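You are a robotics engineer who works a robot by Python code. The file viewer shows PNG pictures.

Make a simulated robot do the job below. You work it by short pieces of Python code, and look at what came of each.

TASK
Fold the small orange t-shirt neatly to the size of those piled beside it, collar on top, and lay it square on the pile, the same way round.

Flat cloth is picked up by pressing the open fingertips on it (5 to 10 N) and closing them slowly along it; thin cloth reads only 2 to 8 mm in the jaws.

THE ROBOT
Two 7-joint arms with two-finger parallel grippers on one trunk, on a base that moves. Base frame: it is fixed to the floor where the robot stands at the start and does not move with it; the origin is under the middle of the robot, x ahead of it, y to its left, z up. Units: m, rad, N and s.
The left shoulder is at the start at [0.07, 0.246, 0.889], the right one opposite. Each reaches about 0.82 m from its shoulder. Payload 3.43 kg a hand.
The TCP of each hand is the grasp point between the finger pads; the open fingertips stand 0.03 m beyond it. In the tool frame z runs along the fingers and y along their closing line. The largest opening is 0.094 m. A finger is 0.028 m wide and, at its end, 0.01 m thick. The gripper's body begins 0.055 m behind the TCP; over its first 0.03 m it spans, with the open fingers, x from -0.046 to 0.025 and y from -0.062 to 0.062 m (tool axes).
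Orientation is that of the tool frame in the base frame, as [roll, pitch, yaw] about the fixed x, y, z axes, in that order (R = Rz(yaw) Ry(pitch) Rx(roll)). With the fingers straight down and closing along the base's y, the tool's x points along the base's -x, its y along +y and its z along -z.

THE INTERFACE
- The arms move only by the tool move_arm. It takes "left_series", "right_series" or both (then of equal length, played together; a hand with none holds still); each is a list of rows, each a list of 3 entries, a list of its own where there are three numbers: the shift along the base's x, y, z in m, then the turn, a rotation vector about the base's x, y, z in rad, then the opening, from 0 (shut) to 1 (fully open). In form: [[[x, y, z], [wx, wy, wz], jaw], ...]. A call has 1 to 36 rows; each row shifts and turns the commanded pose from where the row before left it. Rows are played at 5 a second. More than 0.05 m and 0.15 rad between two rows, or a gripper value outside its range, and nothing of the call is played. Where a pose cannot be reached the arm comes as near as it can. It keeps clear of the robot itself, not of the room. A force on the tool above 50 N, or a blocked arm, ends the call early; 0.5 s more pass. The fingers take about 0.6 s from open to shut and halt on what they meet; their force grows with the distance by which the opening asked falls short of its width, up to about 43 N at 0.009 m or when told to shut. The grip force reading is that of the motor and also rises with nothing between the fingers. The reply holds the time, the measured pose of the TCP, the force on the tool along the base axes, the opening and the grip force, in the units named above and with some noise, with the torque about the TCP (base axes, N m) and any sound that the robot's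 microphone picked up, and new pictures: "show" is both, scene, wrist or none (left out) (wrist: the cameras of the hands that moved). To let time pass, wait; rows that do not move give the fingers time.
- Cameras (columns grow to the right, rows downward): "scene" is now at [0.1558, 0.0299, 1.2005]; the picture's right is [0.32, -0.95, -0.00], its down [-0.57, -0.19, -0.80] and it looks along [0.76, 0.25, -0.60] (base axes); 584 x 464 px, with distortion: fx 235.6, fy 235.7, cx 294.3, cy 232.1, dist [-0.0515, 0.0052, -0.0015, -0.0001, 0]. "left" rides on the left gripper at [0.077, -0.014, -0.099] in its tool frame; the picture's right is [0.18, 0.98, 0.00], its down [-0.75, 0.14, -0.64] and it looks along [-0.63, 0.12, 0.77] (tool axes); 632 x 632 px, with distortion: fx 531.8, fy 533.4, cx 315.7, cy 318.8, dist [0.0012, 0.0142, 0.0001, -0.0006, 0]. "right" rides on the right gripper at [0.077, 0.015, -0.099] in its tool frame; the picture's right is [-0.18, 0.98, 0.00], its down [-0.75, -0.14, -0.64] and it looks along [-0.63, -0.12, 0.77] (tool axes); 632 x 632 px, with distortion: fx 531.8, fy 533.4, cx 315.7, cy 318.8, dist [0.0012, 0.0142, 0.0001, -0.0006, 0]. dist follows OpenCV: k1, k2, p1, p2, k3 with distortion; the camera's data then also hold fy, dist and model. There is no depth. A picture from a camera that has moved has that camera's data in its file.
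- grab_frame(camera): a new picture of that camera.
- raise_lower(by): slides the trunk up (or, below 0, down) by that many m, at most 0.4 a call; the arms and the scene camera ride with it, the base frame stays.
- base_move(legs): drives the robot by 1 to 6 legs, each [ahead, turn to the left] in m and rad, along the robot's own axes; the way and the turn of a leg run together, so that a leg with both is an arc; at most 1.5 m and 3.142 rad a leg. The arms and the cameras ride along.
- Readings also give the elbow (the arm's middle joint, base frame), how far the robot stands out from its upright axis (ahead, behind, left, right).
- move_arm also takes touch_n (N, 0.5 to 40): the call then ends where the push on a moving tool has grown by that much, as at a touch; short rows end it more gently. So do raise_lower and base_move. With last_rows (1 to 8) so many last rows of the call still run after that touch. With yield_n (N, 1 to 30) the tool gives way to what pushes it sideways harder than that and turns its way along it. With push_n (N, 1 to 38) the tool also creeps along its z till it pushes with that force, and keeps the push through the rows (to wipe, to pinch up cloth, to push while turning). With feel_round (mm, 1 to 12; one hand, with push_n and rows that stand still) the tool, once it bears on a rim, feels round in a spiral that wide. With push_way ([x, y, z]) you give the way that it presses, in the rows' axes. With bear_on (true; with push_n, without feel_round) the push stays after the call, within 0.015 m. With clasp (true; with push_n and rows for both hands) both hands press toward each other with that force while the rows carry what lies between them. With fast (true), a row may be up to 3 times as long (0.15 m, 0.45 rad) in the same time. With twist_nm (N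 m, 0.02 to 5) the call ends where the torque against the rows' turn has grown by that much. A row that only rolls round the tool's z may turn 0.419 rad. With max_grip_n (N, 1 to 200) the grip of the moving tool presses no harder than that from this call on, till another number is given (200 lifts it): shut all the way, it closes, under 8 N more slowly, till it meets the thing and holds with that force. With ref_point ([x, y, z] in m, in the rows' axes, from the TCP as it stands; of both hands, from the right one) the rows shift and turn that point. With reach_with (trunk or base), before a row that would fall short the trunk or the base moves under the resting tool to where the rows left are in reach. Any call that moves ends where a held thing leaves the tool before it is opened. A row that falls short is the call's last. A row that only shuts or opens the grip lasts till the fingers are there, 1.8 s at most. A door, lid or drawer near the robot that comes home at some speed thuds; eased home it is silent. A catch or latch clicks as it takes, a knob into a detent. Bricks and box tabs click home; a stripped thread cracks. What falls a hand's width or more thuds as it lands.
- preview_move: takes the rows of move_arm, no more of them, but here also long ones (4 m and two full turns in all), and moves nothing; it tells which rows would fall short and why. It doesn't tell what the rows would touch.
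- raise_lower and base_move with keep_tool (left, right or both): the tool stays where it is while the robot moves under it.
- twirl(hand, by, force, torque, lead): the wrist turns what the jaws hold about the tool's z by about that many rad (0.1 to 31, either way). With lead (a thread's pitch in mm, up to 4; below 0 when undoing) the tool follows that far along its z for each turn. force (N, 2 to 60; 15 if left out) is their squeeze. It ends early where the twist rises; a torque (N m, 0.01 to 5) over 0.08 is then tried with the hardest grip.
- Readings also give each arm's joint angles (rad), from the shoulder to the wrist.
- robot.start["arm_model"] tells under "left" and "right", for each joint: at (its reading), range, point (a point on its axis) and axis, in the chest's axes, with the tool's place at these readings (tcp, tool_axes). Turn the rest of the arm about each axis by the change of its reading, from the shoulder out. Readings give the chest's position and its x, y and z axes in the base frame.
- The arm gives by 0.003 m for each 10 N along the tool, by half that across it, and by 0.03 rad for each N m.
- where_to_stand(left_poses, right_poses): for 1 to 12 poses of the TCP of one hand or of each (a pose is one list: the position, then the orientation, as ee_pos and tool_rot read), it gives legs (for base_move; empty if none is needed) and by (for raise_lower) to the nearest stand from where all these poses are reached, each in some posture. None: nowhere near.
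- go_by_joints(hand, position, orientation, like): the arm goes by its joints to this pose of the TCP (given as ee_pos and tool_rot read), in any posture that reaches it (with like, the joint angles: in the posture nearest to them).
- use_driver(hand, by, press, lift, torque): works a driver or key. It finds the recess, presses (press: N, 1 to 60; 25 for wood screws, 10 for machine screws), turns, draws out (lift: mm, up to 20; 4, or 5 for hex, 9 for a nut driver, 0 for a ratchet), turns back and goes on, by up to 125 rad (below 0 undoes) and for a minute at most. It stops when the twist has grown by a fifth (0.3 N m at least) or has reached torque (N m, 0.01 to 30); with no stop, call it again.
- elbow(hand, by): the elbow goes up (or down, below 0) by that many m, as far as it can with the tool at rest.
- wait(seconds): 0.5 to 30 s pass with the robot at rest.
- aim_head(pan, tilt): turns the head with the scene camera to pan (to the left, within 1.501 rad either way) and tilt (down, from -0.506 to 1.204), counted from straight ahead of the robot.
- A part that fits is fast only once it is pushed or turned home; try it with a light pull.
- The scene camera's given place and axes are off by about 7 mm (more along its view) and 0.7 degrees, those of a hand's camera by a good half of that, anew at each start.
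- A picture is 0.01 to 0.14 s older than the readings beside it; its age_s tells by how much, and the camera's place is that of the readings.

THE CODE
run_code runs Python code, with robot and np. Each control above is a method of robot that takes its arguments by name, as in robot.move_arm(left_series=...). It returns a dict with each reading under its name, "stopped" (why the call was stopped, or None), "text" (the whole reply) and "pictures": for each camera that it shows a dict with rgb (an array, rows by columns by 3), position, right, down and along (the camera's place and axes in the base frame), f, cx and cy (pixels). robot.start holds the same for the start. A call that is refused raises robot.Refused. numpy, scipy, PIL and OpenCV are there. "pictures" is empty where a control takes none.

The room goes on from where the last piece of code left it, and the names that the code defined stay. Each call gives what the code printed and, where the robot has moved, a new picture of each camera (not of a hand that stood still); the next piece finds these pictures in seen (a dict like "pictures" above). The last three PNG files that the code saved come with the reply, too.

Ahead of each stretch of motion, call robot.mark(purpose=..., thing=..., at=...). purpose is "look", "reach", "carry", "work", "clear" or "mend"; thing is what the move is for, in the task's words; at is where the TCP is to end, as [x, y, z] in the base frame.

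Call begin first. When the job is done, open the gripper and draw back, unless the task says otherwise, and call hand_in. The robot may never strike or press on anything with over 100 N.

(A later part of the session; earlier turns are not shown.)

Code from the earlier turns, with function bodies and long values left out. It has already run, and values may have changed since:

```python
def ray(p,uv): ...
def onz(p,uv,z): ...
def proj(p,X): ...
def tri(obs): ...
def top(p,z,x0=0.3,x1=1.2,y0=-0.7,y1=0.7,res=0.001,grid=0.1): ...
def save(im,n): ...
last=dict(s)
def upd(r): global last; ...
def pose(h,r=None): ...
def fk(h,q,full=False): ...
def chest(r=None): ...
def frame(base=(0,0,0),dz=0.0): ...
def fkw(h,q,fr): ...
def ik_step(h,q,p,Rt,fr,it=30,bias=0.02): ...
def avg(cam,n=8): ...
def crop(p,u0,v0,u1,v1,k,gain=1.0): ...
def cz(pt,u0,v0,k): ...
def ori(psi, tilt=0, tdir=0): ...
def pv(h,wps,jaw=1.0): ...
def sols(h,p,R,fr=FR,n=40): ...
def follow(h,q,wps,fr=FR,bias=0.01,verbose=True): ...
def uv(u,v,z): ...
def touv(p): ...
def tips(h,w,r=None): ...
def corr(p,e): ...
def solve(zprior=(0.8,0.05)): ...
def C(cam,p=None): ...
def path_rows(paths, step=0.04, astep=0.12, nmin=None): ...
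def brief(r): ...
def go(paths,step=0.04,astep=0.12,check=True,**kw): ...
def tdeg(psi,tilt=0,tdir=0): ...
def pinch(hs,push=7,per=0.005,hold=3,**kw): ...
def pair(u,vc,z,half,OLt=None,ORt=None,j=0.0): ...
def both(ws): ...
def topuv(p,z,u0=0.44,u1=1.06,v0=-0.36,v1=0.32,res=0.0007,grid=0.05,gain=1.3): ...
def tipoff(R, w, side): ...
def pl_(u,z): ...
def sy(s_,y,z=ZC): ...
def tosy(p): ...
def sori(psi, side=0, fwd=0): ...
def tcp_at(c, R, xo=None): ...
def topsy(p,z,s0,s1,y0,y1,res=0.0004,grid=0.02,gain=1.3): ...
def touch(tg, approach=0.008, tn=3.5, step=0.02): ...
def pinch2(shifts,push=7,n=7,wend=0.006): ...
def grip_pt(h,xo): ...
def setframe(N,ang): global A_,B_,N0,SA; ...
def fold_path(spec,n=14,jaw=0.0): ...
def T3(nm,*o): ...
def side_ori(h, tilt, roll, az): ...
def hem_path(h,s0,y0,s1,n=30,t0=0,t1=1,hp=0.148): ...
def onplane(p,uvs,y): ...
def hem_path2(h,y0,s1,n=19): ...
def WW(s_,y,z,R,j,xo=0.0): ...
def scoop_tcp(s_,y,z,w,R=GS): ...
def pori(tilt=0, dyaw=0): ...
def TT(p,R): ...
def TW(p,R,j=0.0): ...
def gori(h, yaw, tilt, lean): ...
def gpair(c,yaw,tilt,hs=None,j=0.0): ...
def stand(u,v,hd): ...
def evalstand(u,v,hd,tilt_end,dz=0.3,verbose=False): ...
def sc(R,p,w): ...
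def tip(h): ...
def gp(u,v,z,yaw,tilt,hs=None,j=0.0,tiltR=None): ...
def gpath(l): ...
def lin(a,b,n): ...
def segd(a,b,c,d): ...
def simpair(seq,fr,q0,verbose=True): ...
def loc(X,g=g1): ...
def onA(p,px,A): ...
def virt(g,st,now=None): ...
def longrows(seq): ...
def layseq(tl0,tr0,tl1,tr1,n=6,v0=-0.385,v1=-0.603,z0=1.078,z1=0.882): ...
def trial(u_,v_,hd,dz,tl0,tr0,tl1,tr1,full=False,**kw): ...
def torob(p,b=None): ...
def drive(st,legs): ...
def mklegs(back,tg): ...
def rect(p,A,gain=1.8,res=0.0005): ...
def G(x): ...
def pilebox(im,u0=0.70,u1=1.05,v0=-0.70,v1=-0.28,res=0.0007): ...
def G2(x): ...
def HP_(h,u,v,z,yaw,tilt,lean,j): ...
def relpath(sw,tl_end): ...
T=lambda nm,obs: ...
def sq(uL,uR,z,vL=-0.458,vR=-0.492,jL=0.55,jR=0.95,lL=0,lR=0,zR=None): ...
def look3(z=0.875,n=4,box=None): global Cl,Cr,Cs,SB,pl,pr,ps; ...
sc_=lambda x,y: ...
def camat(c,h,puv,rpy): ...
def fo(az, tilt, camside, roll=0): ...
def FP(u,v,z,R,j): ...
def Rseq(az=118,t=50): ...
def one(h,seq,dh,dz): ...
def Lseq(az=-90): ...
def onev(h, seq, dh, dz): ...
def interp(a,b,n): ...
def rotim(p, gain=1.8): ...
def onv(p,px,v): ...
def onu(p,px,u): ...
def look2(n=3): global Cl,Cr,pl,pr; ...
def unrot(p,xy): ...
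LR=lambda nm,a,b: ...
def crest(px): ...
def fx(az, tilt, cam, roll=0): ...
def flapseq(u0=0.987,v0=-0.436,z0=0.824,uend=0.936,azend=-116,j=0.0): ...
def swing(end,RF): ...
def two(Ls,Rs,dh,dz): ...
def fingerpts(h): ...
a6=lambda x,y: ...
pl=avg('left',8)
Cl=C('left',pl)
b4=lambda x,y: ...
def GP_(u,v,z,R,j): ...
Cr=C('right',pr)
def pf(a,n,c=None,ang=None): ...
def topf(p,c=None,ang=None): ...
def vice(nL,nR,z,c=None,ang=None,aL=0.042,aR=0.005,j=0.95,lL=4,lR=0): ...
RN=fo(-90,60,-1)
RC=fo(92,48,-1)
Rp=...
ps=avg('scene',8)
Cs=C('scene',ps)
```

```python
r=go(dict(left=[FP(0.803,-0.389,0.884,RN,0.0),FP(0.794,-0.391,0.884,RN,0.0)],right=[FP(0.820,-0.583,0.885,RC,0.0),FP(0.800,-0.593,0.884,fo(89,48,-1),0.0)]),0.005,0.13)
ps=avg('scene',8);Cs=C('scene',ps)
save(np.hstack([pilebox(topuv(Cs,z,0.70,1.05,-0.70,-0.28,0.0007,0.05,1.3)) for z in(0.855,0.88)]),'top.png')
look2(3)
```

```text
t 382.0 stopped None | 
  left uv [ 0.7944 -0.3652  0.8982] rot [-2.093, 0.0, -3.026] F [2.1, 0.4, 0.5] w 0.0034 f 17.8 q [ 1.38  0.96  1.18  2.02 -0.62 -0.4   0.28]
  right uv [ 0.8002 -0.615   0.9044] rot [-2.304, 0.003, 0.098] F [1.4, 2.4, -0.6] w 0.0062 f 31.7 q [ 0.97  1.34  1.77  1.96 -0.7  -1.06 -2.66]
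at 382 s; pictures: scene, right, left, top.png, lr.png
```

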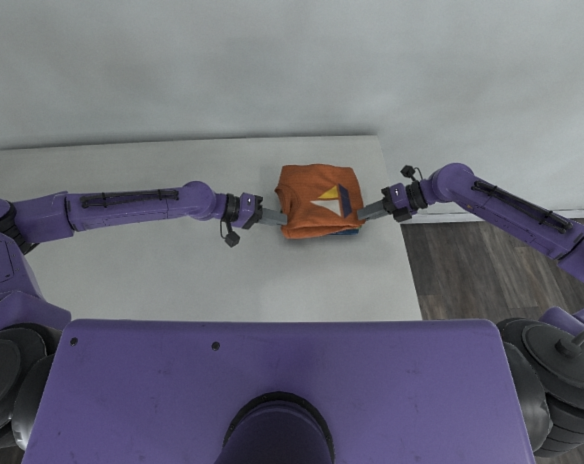

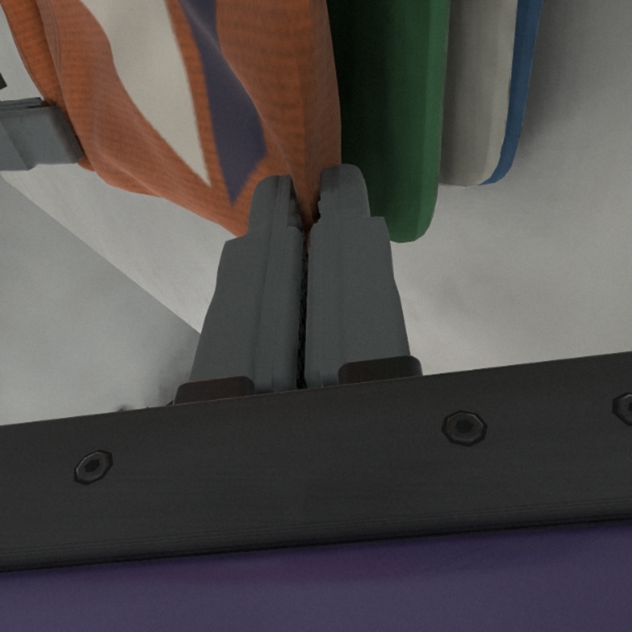

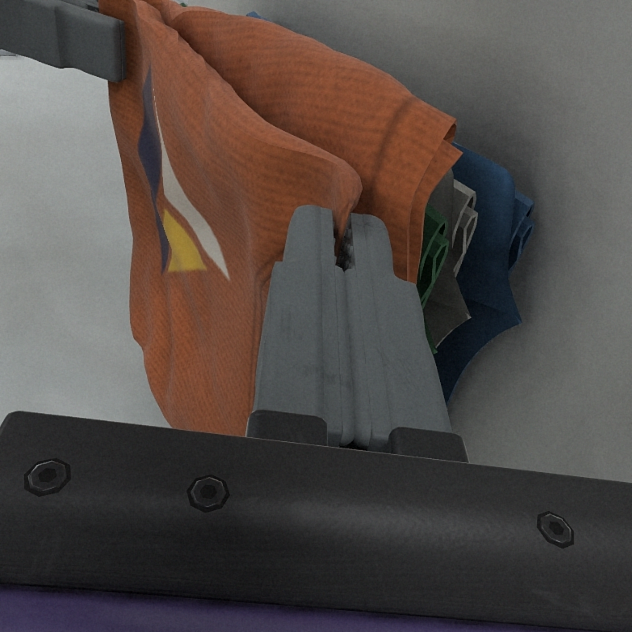

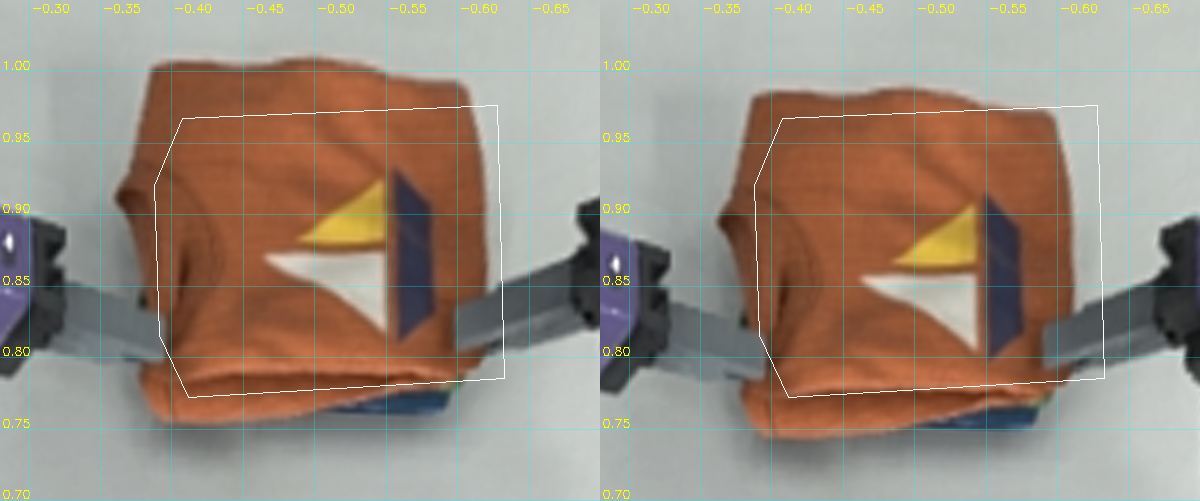

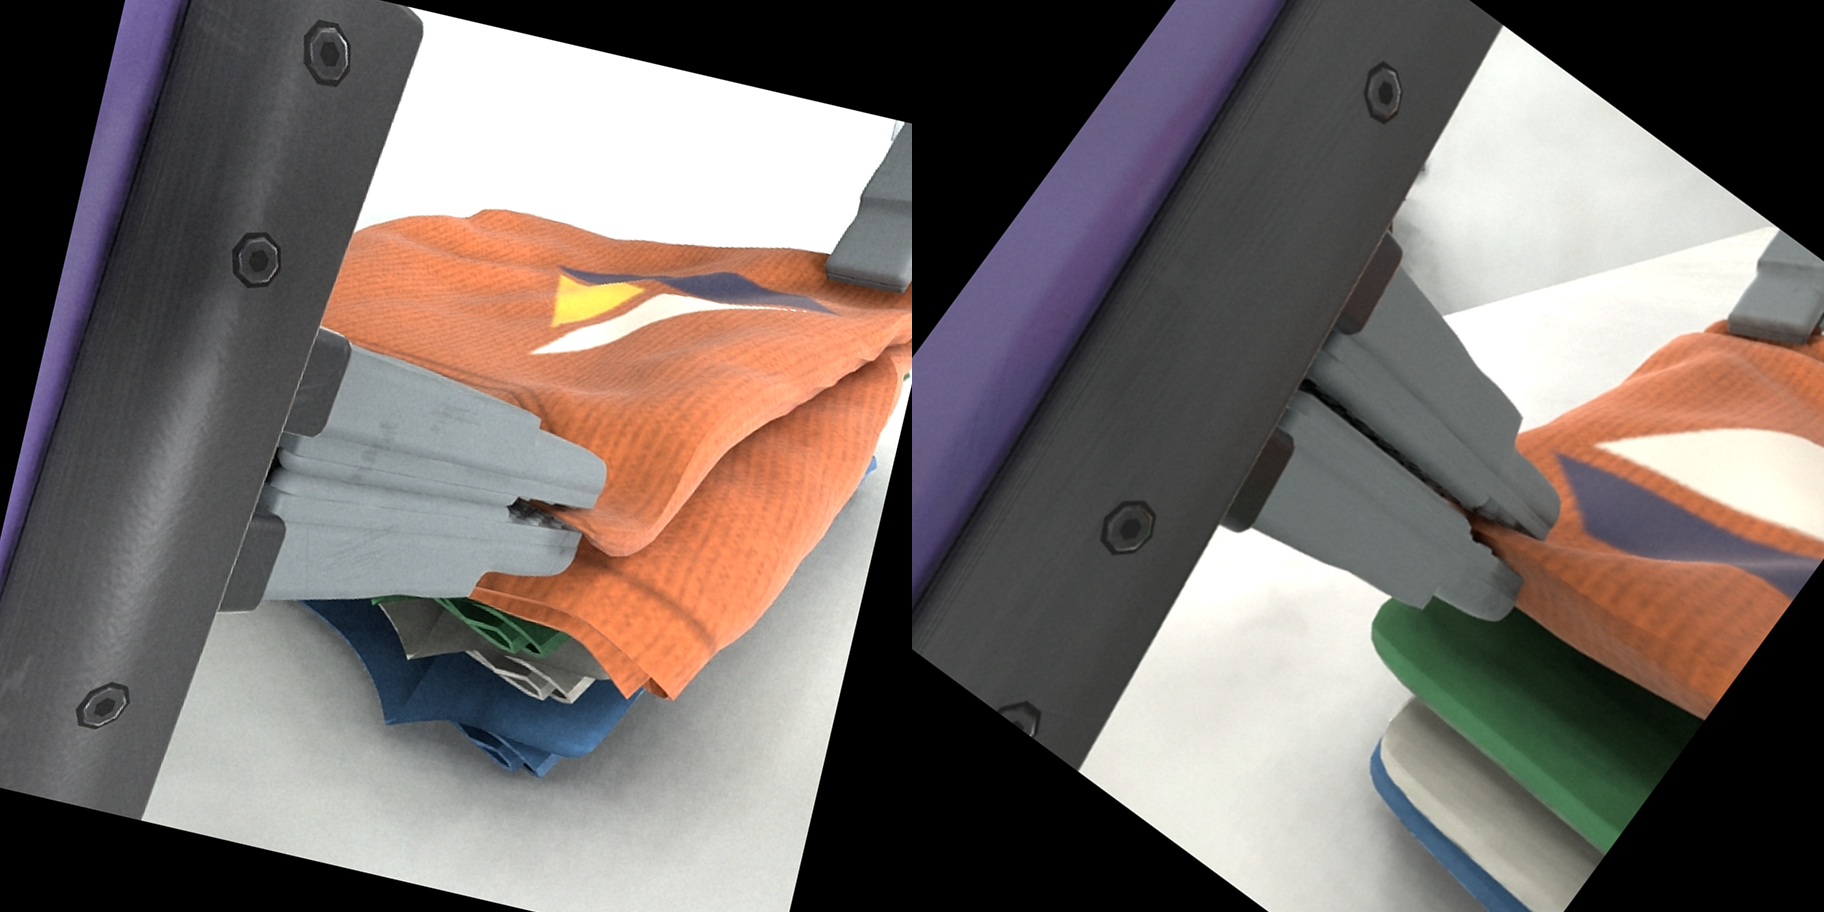

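```python
print(touv(tip('left')), touv(tip('right')))
look3(0.875)
```

```text
[ 0.7944 -0.3912  0.8832] [ 0.8006 -0.5927  0.8843]
at 382 s; pictures: s.png, top.png
```

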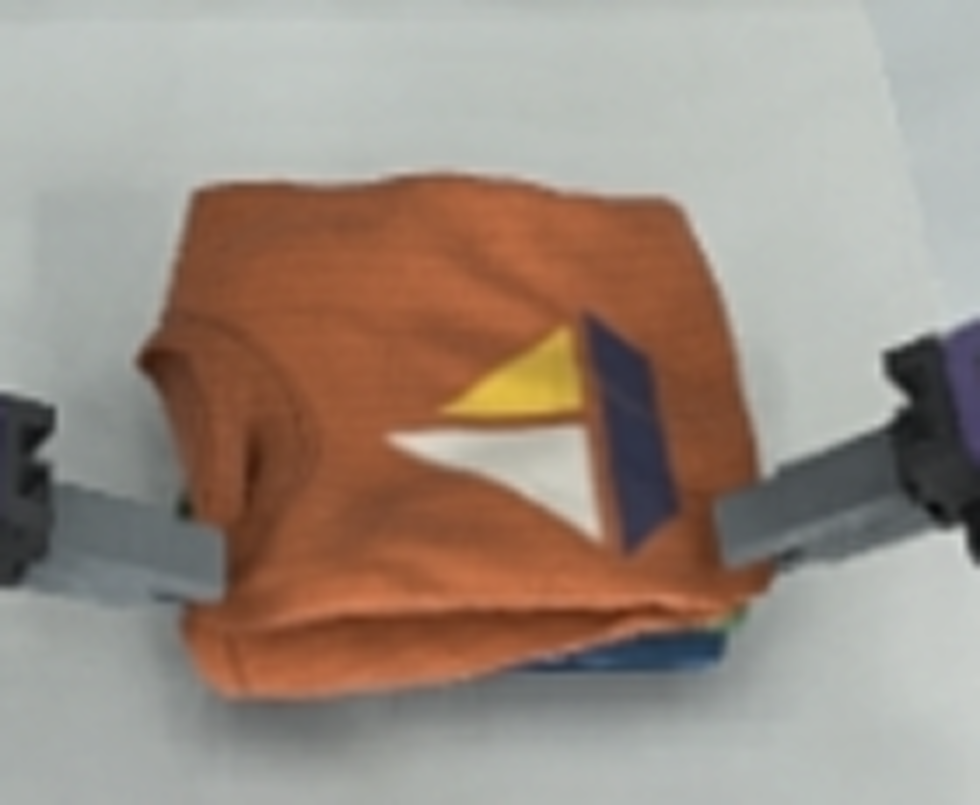

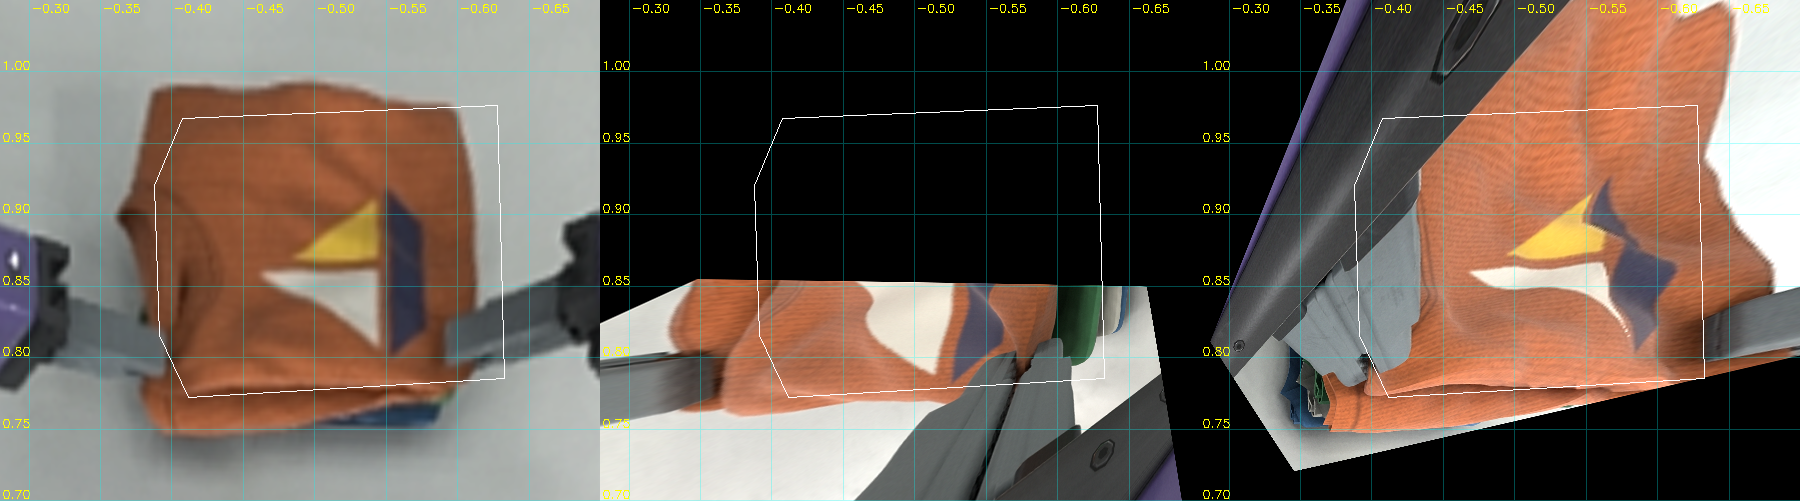

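```python
look2()
def corners(p,R,j):
    # finger tip corners in the table frame
    w=j*0.094/2
    pts=[]
    for s in(-1,1):
        for x in(-0.014,0.014):
            for y in(w,w+0.01):
                pts.append(touv(p+R.apply([x,s*y,0.03])))
    return np.array(pts)
for h in('left','right'):
    p,R=pose(h)
    for j in(0.05,0.2,0.3):
        c=corners(p,R,j);print(h,j,c.min(0).round(3),c.max(0).round(3))
```

```text
left 0.05 [ 0.78  -0.397  0.873] [ 0.808 -0.385  0.894]
left 0.2 [ 0.78  -0.401  0.866] [ 0.808 -0.381  0.9  ]
left 0.3 [ 0.78  -0.403  0.862] [ 0.808 -0.379  0.904]
right 0.05 [ 0.786 -0.601  0.875] [ 0.815 -0.584  0.894]
right 0.2 [ 0.786 -0.606  0.87 ] [ 0.815 -0.579  0.899]
right 0.3 [ 0.786 -0.609  0.866] [ 0.815 -0.576  0.902]
at 382 s; pictures: lr.png
```

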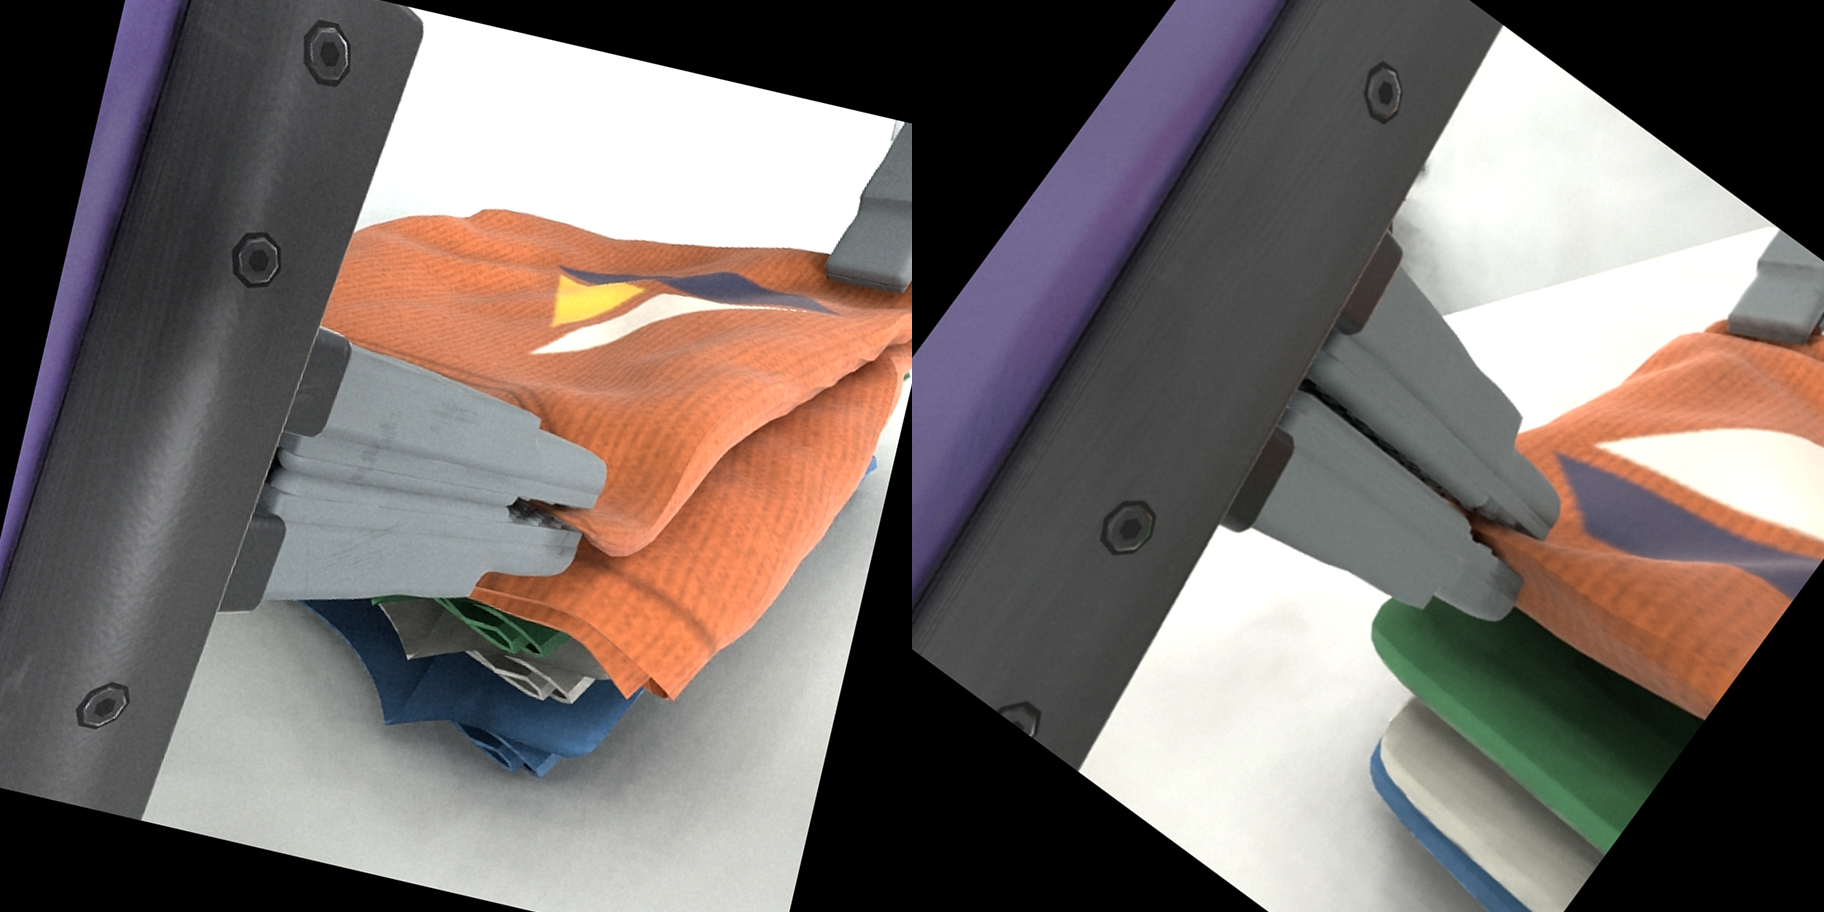

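```python
save(crop(pl,0,0,632,632,2,2.0),'l.png')
```

```text
at 382 s; pictures: l.png
```

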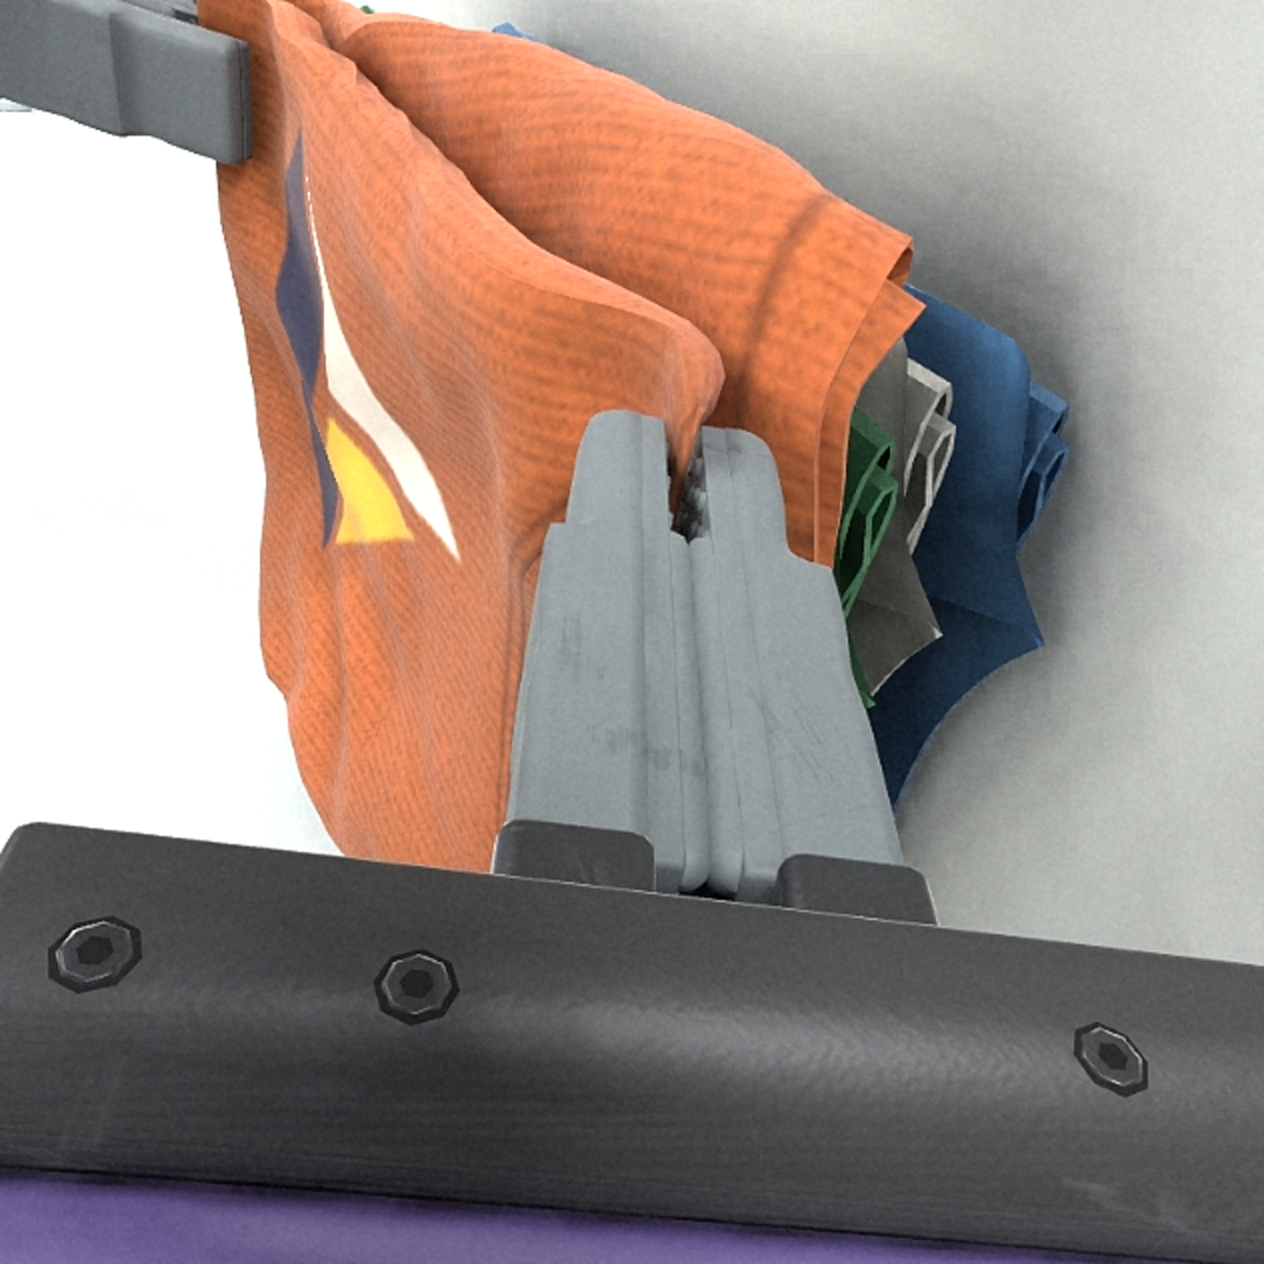

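```python
T('hem corner',[(Cl,(912/2,238/2)),(Cs,sc_(218,695))])
T('hem stitch',[(Cl,(826/2,192/2)),(Cs,sc_(248,699))])
T('front shoulder corner',[(Cl,(722/2,375/2)),(Cs,sc_(200,612))])
T('sail tip',[(Cl,(460/2,562/2)),(Cs,sc_(387,436))])
T('blue corner',[(Cl,(505/2,25/2)),(Cs,sc_(722,668))])
Rp=fo(90,15,-1)
R0=pose('right')[1];t0=touv(tip('right'))
fdir=touv(R0.apply([0,0,1])+uv(0,0,0));print(fdir)
def rp():
    return [FP(0.800,-0.593,0.882,R0,0.22),
      FP(0.797,-0.612,0.897,R0,0.25),
      FP(0.775,-0.622,0.907,R0,0.3),
      FP(0.725,-0.58,0.895,fo(90,35,-1),0.45),
      FP(0.712,-0.48,0.85,fo(90,20,-1),0.6),
      FP(0.722,-0.445,0.826,Rp,0.6)]
rows=path_rows({'right':rp()},0.04,0.12);print(len(rows['right_series']),robot.preview_move(**rows)['text'])
print(last['right_elbow'] if 'right_elbow' in last else [k for k in last])
```

```text
hem corner (array([ 0.757, -0.393,  0.851]), [array([ 0.8, -1.1]), array([ 0. , -0.1])])
hem stitch (array([ 0.754, -0.404,  0.857]), [array([ 3.7, -6. ]), array([-0. , -0.6])])
front shoulder corner (array([ 0.775, -0.387,  0.882]), [array([-5.2, 10.4]), array([0.2, 1.1])])
sail tip (array([ 0.857, -0.464,  0.877]), [array([ 0.2, -0.8]), array([-0.1, -0.1])])
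blue corner (array([ 0.78 , -0.607,  0.808]), [array([ 0.9, -2.1]), array([-0. , -0.4])])
[ 0.0121  0.7429 -0.6693]
10 every row is in reach
[0.626, -0.848, 1.14]
at 382 s; pictures: scene
```

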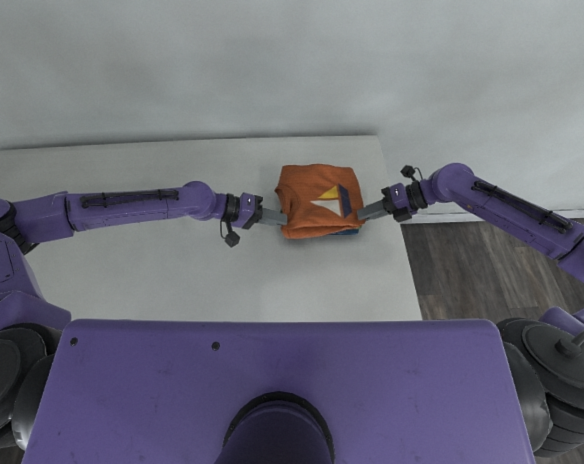

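```python
robot.mark(purpose='reach',thing='near edge of the orange t-shirt',at=list(FP(0.722,-0.445,0.828,Rp,0.6)[0]))
path=[FP(0.800,-0.593,0.882,R0,0.2),FP(0.800,-0.595,0.882,R0,0.22),
      FP(0.799,-0.612,0.886,R0,0.24),
      FP(0.785,-0.630,0.897,R0,0.28),
      FP(0.745,-0.615,0.900,fo(90,40,-1),0.38),
      FP(0.718,-0.56,0.885,fo(90,30,-1),0.5),
      FP(0.712,-0.48,0.852,fo(90,20,-1),0.6),
      FP(0.722,-0.445,0.828,Rp,0.6)]
r=go({'right':path},0.035,0.12)
look3(0.875);look2()
```

```text
t 385.4 stopped None | 
  left uv [ 0.7942 -0.3652  0.8982] rot [-2.093, 0.0, -3.026] F [1.8, 0.7, 0.5] w 0.0034 f 17.3 q [ 1.38  0.96  1.18  2.02 -0.62 -0.4   0.28]
  right uv [ 0.7209 -0.4529  0.8572] rot [-2.876, -0.005, 0.117] F [0.5, 0.6, -0.3] w 0.0562 f 0.0 q [ 1.02  0.78  1.61  2.21 -1.62 -1.5  -1.32]
at 385 s; pictures: scene, right, s.png, top.png, lr.png
```

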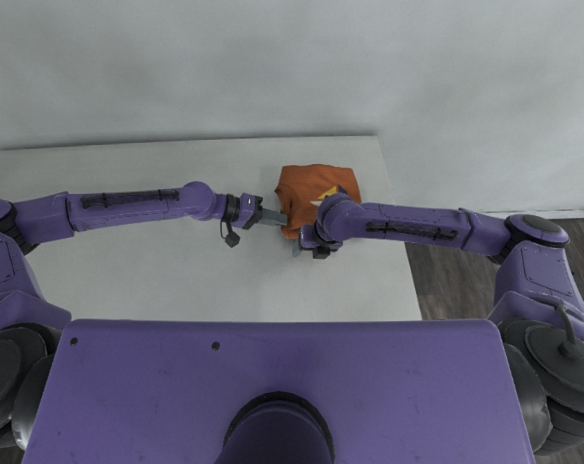

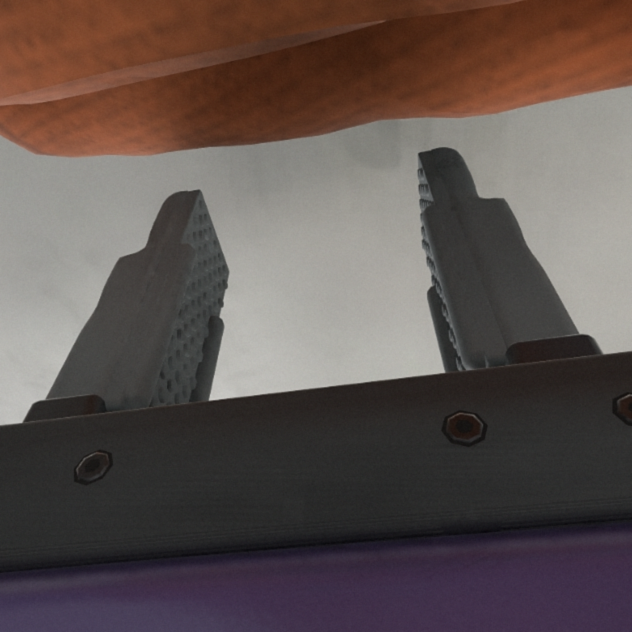

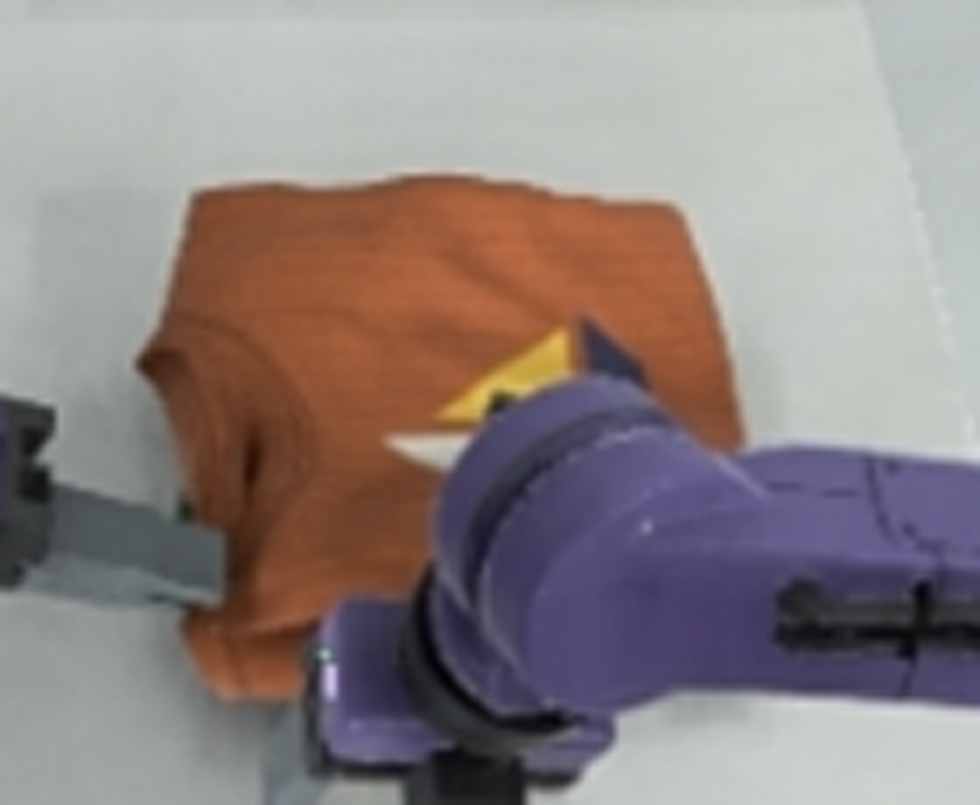

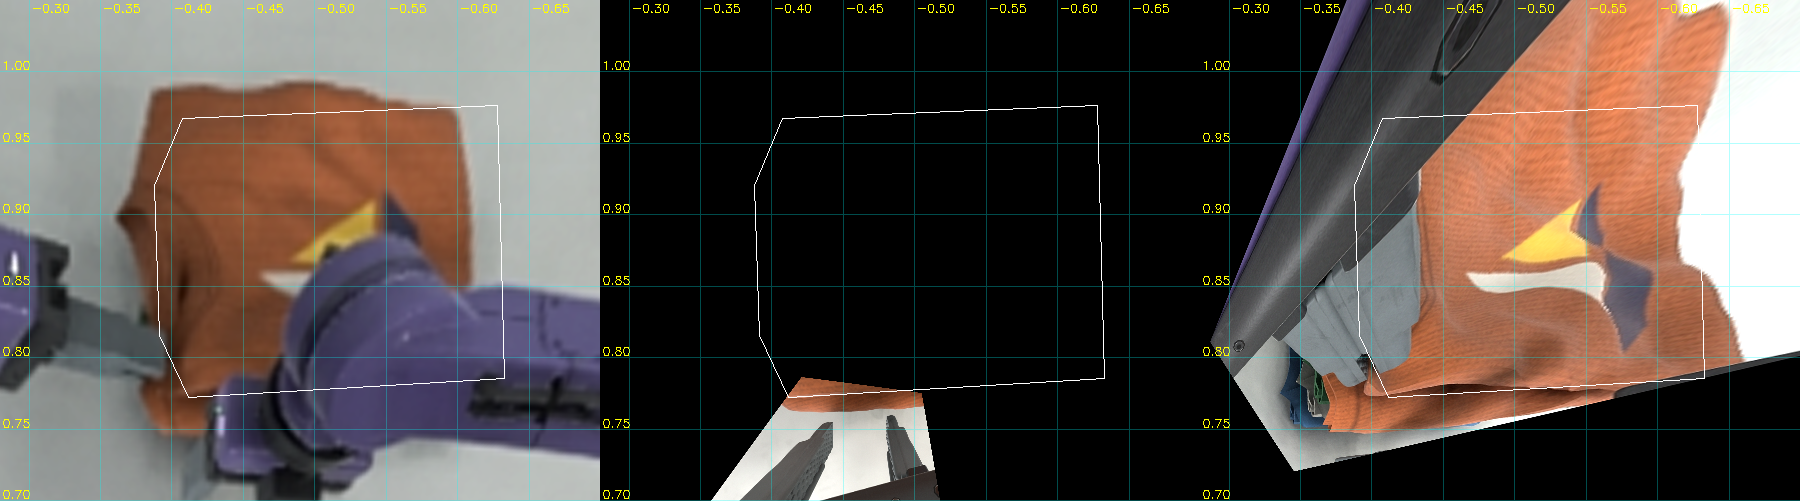

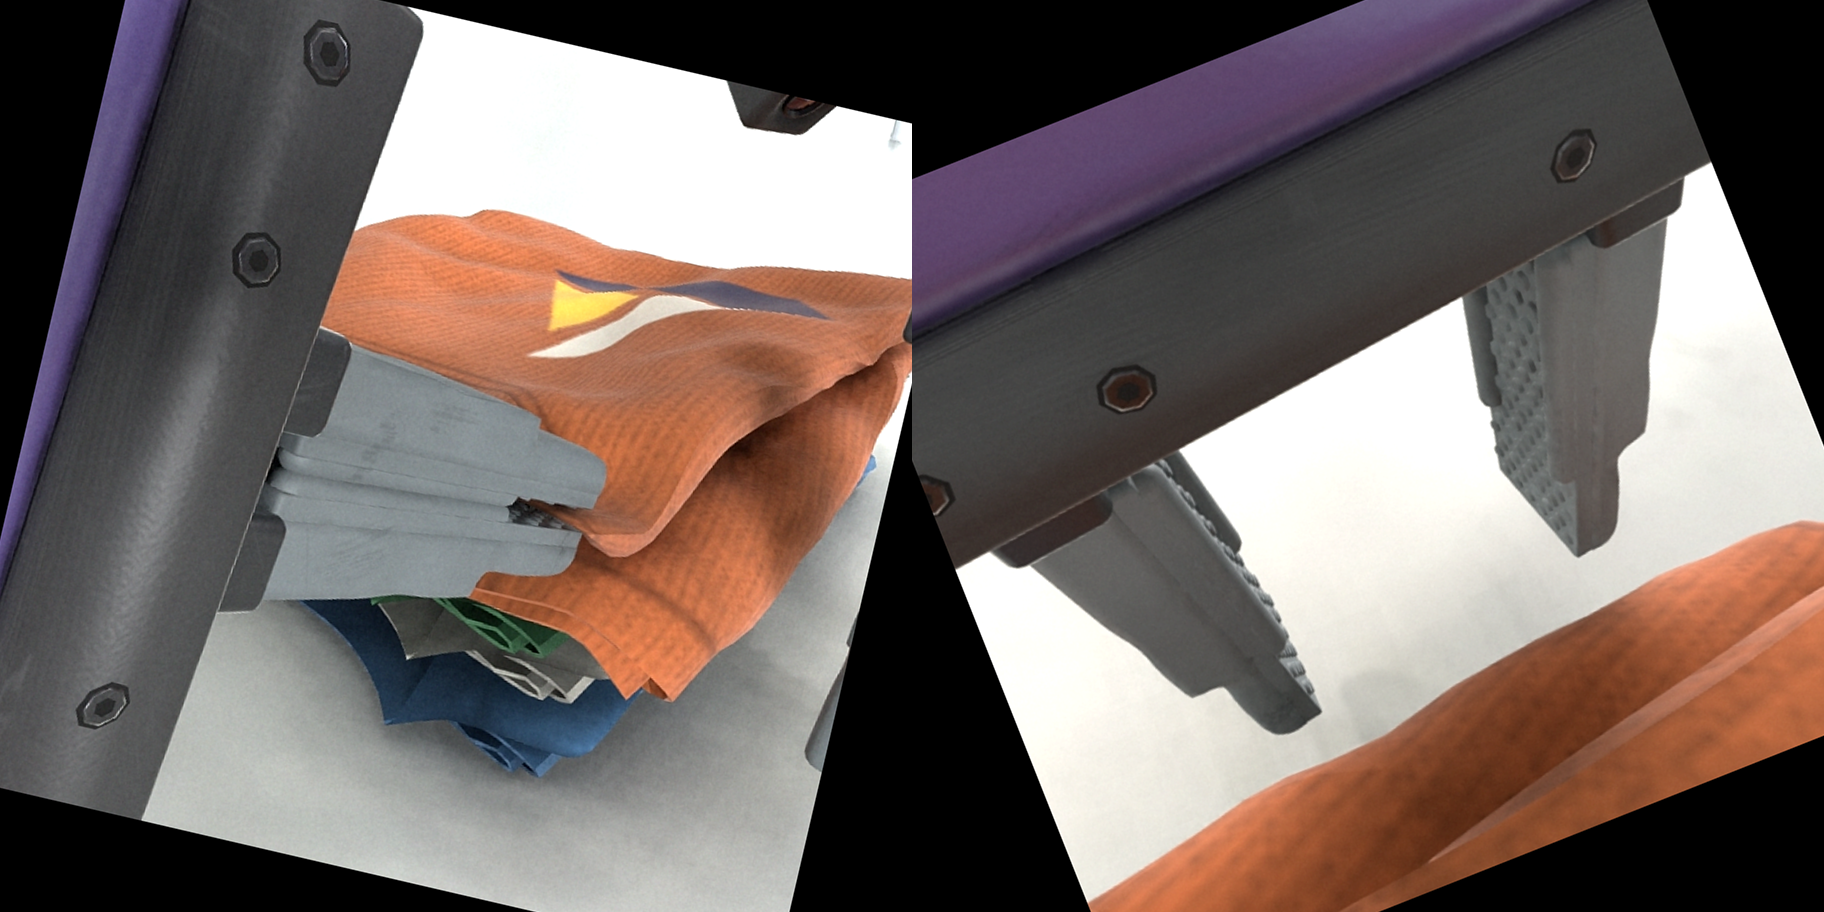

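```python
robot.mark(purpose='work',thing='near edge of the orange t-shirt',at=list(FP(0.754,-0.443,0.843,Rp,0.6)[0]))
r=go({'right':[FP(0.739,-0.443,0.827,Rp,0.6),FP(0.746,-0.443,0.835,Rp,0.6),FP(0.754,-0.443,0.843,Rp,0.6)]},0.005,0.12)
look3(0.875);look2()
```

```text
t 387.9 stopped None | 
  left uv [ 0.7942 -0.3651  0.8982] rot [-2.093, 0.0, -3.026] F [2.0, 0.8, 0.5] w 0.0034 f 17.6 q [ 1.38  0.96  1.18  2.02 -0.62 -0.4   0.28]
  right uv [ 0.754  -0.4512  0.8714] rot [-2.878, 0.002, 0.119] F [-0.5, 0.3, -2.0] w 0.0562 f 0.0 q [ 1.08  0.74  1.64  2.12 -1.51 -1.52 -1.38]
at 388 s; pictures: scene, right, s.png, top.png, lr.png
```

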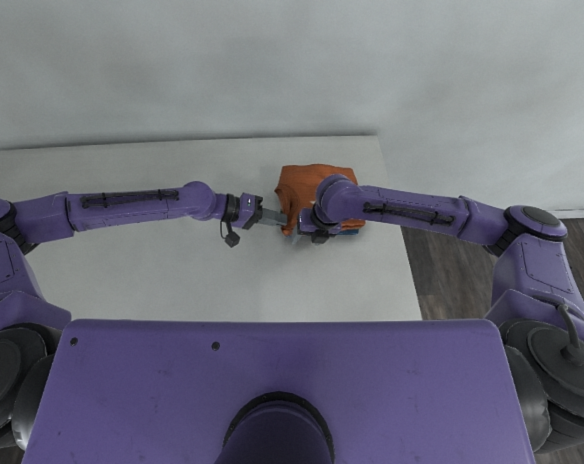

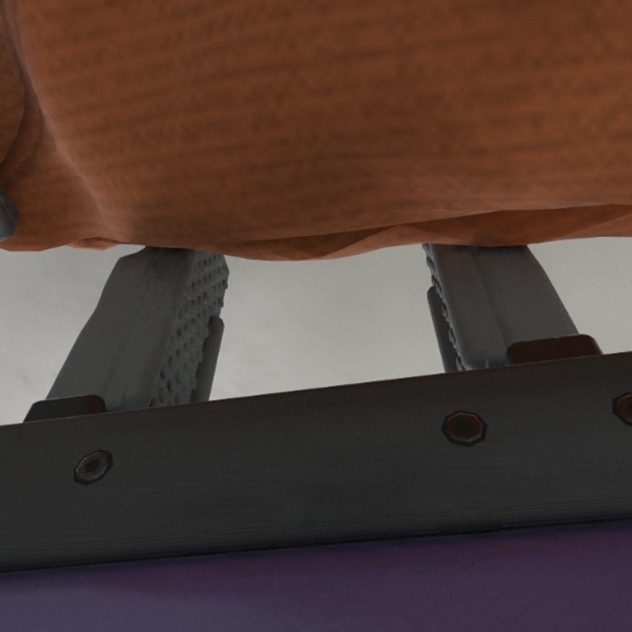

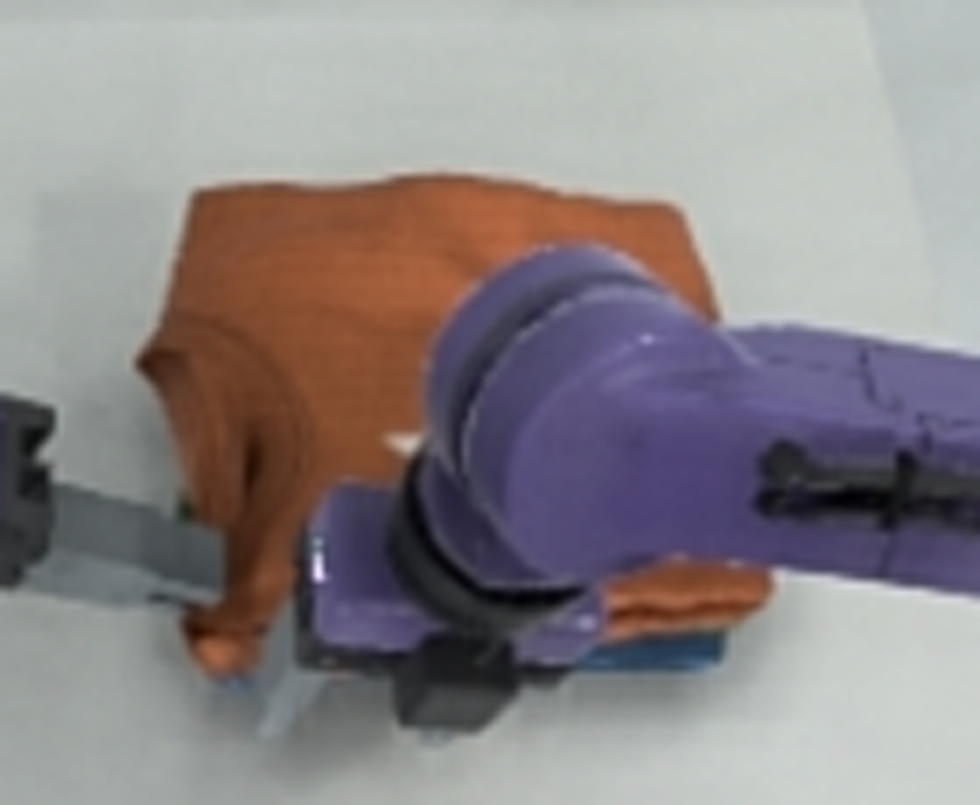

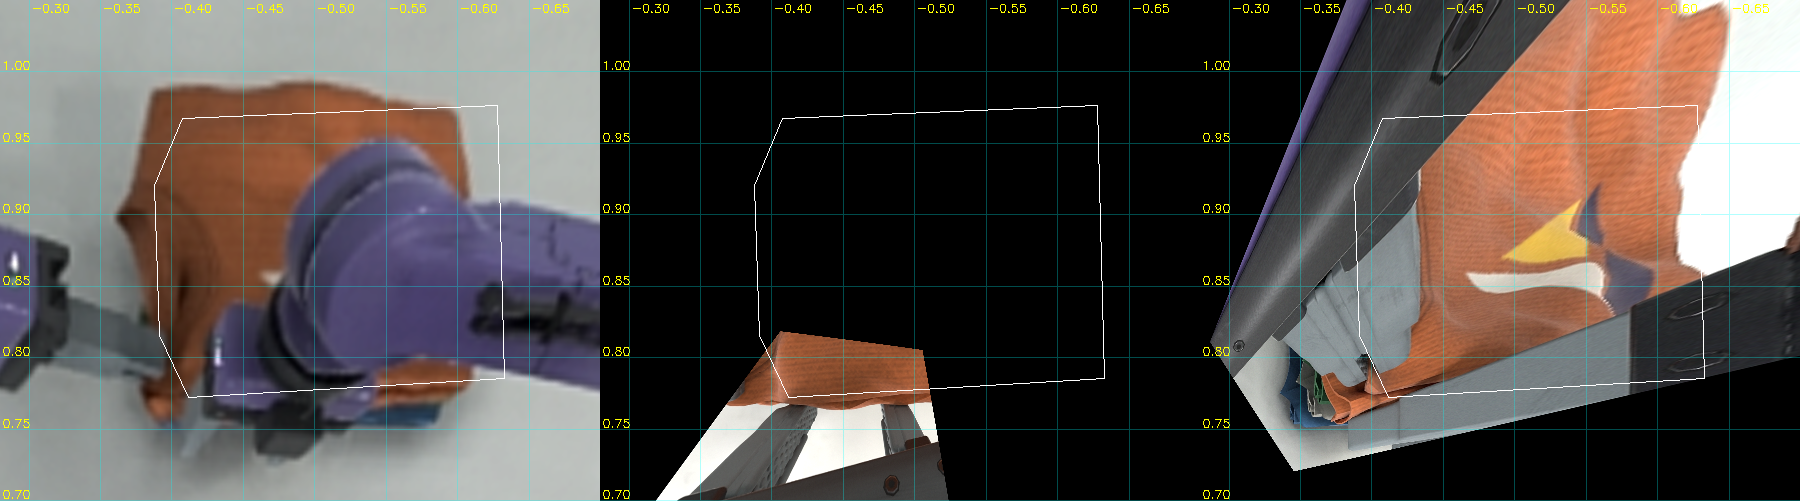

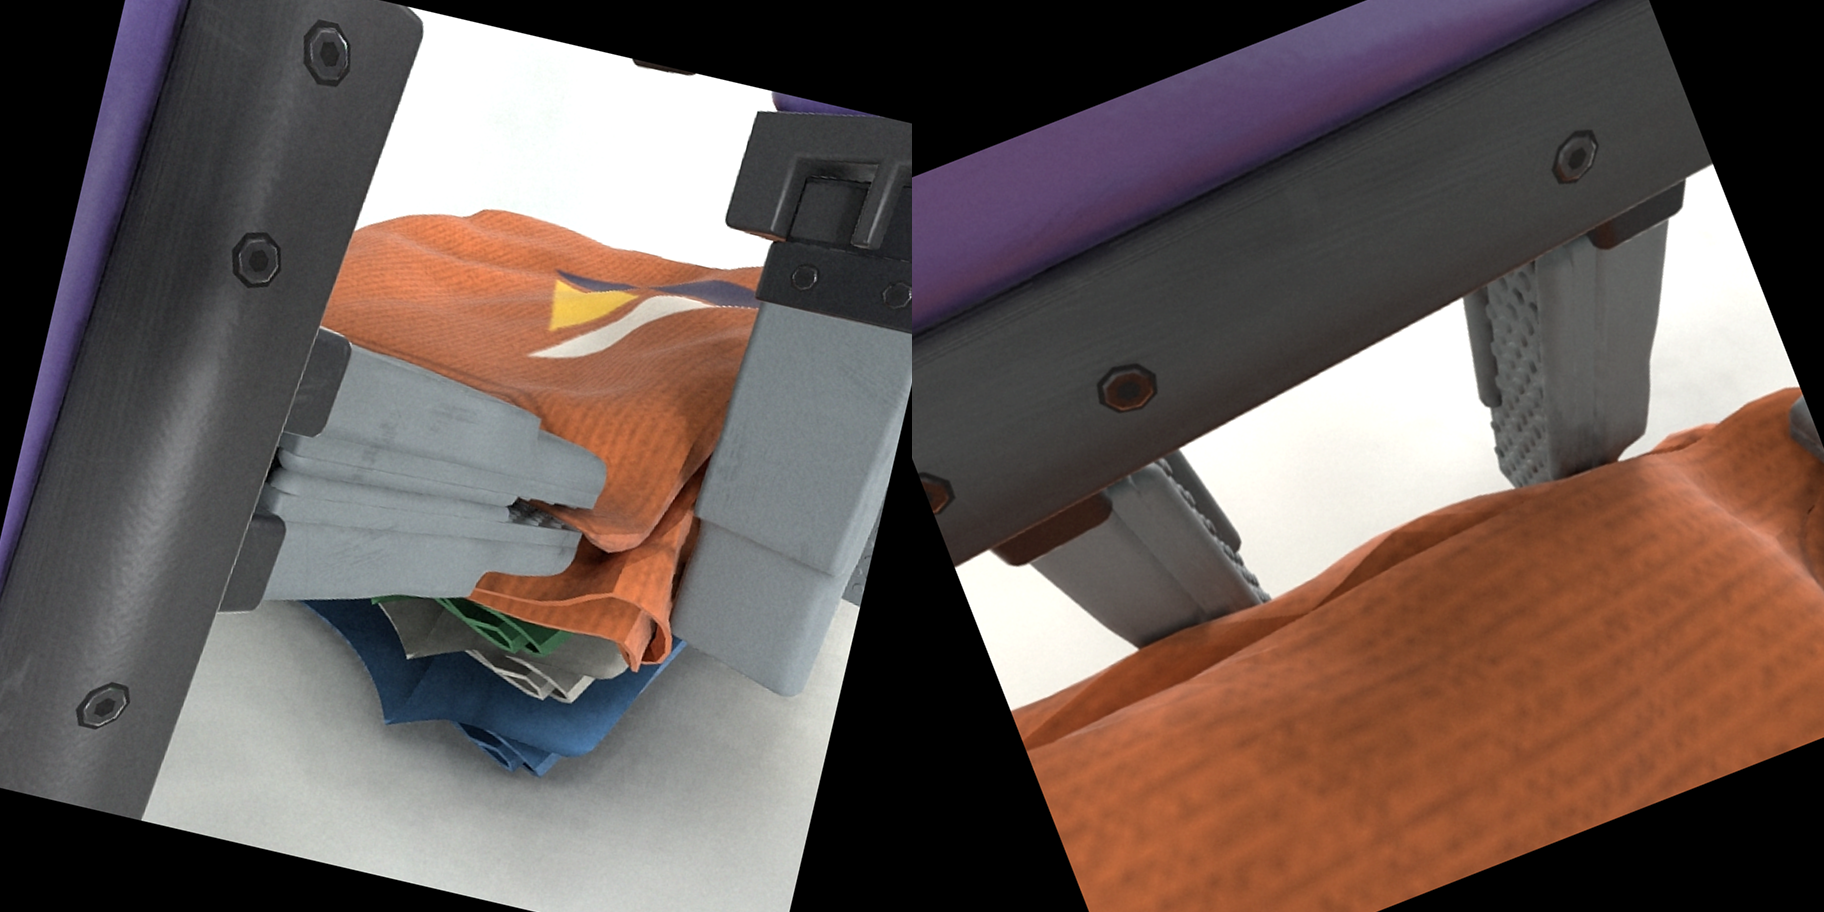

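```python
Rp2=fo(90,4,-1)
robot.mark(purpose='work',thing='near edge of the orange t-shirt',at=list(FP(0.762,-0.447,0.862,Rp2,0.6)[0]))
r=go({'right':[FP(0.756,-0.445,0.852,fo(90,10,-1),0.6),FP(0.758,-0.447,0.860,Rp2,0.6)]},0.004,0.05)
look3(0.875);look2()
```

```text
t 389.6 stopped None | 
  left uv [ 0.7942 -0.365   0.8983] rot [-2.093, 0.0, -3.026] F [2.0, 0.4, 0.9] w 0.0034 f 17.9 q [ 1.38  0.96  1.18  2.02 -0.61 -0.4   0.28]
  right uv [ 0.758  -0.4491  0.8901] rot [-3.075, -0.007, 0.117] F [-0.2, -0.3, -0.9] w 0.0562 f 0.0 q [ 1.22  0.62  1.57  2.08 -1.37 -1.77 -1.16]
at 390 s; pictures: scene, right, s.png, top.png, lr.png
```

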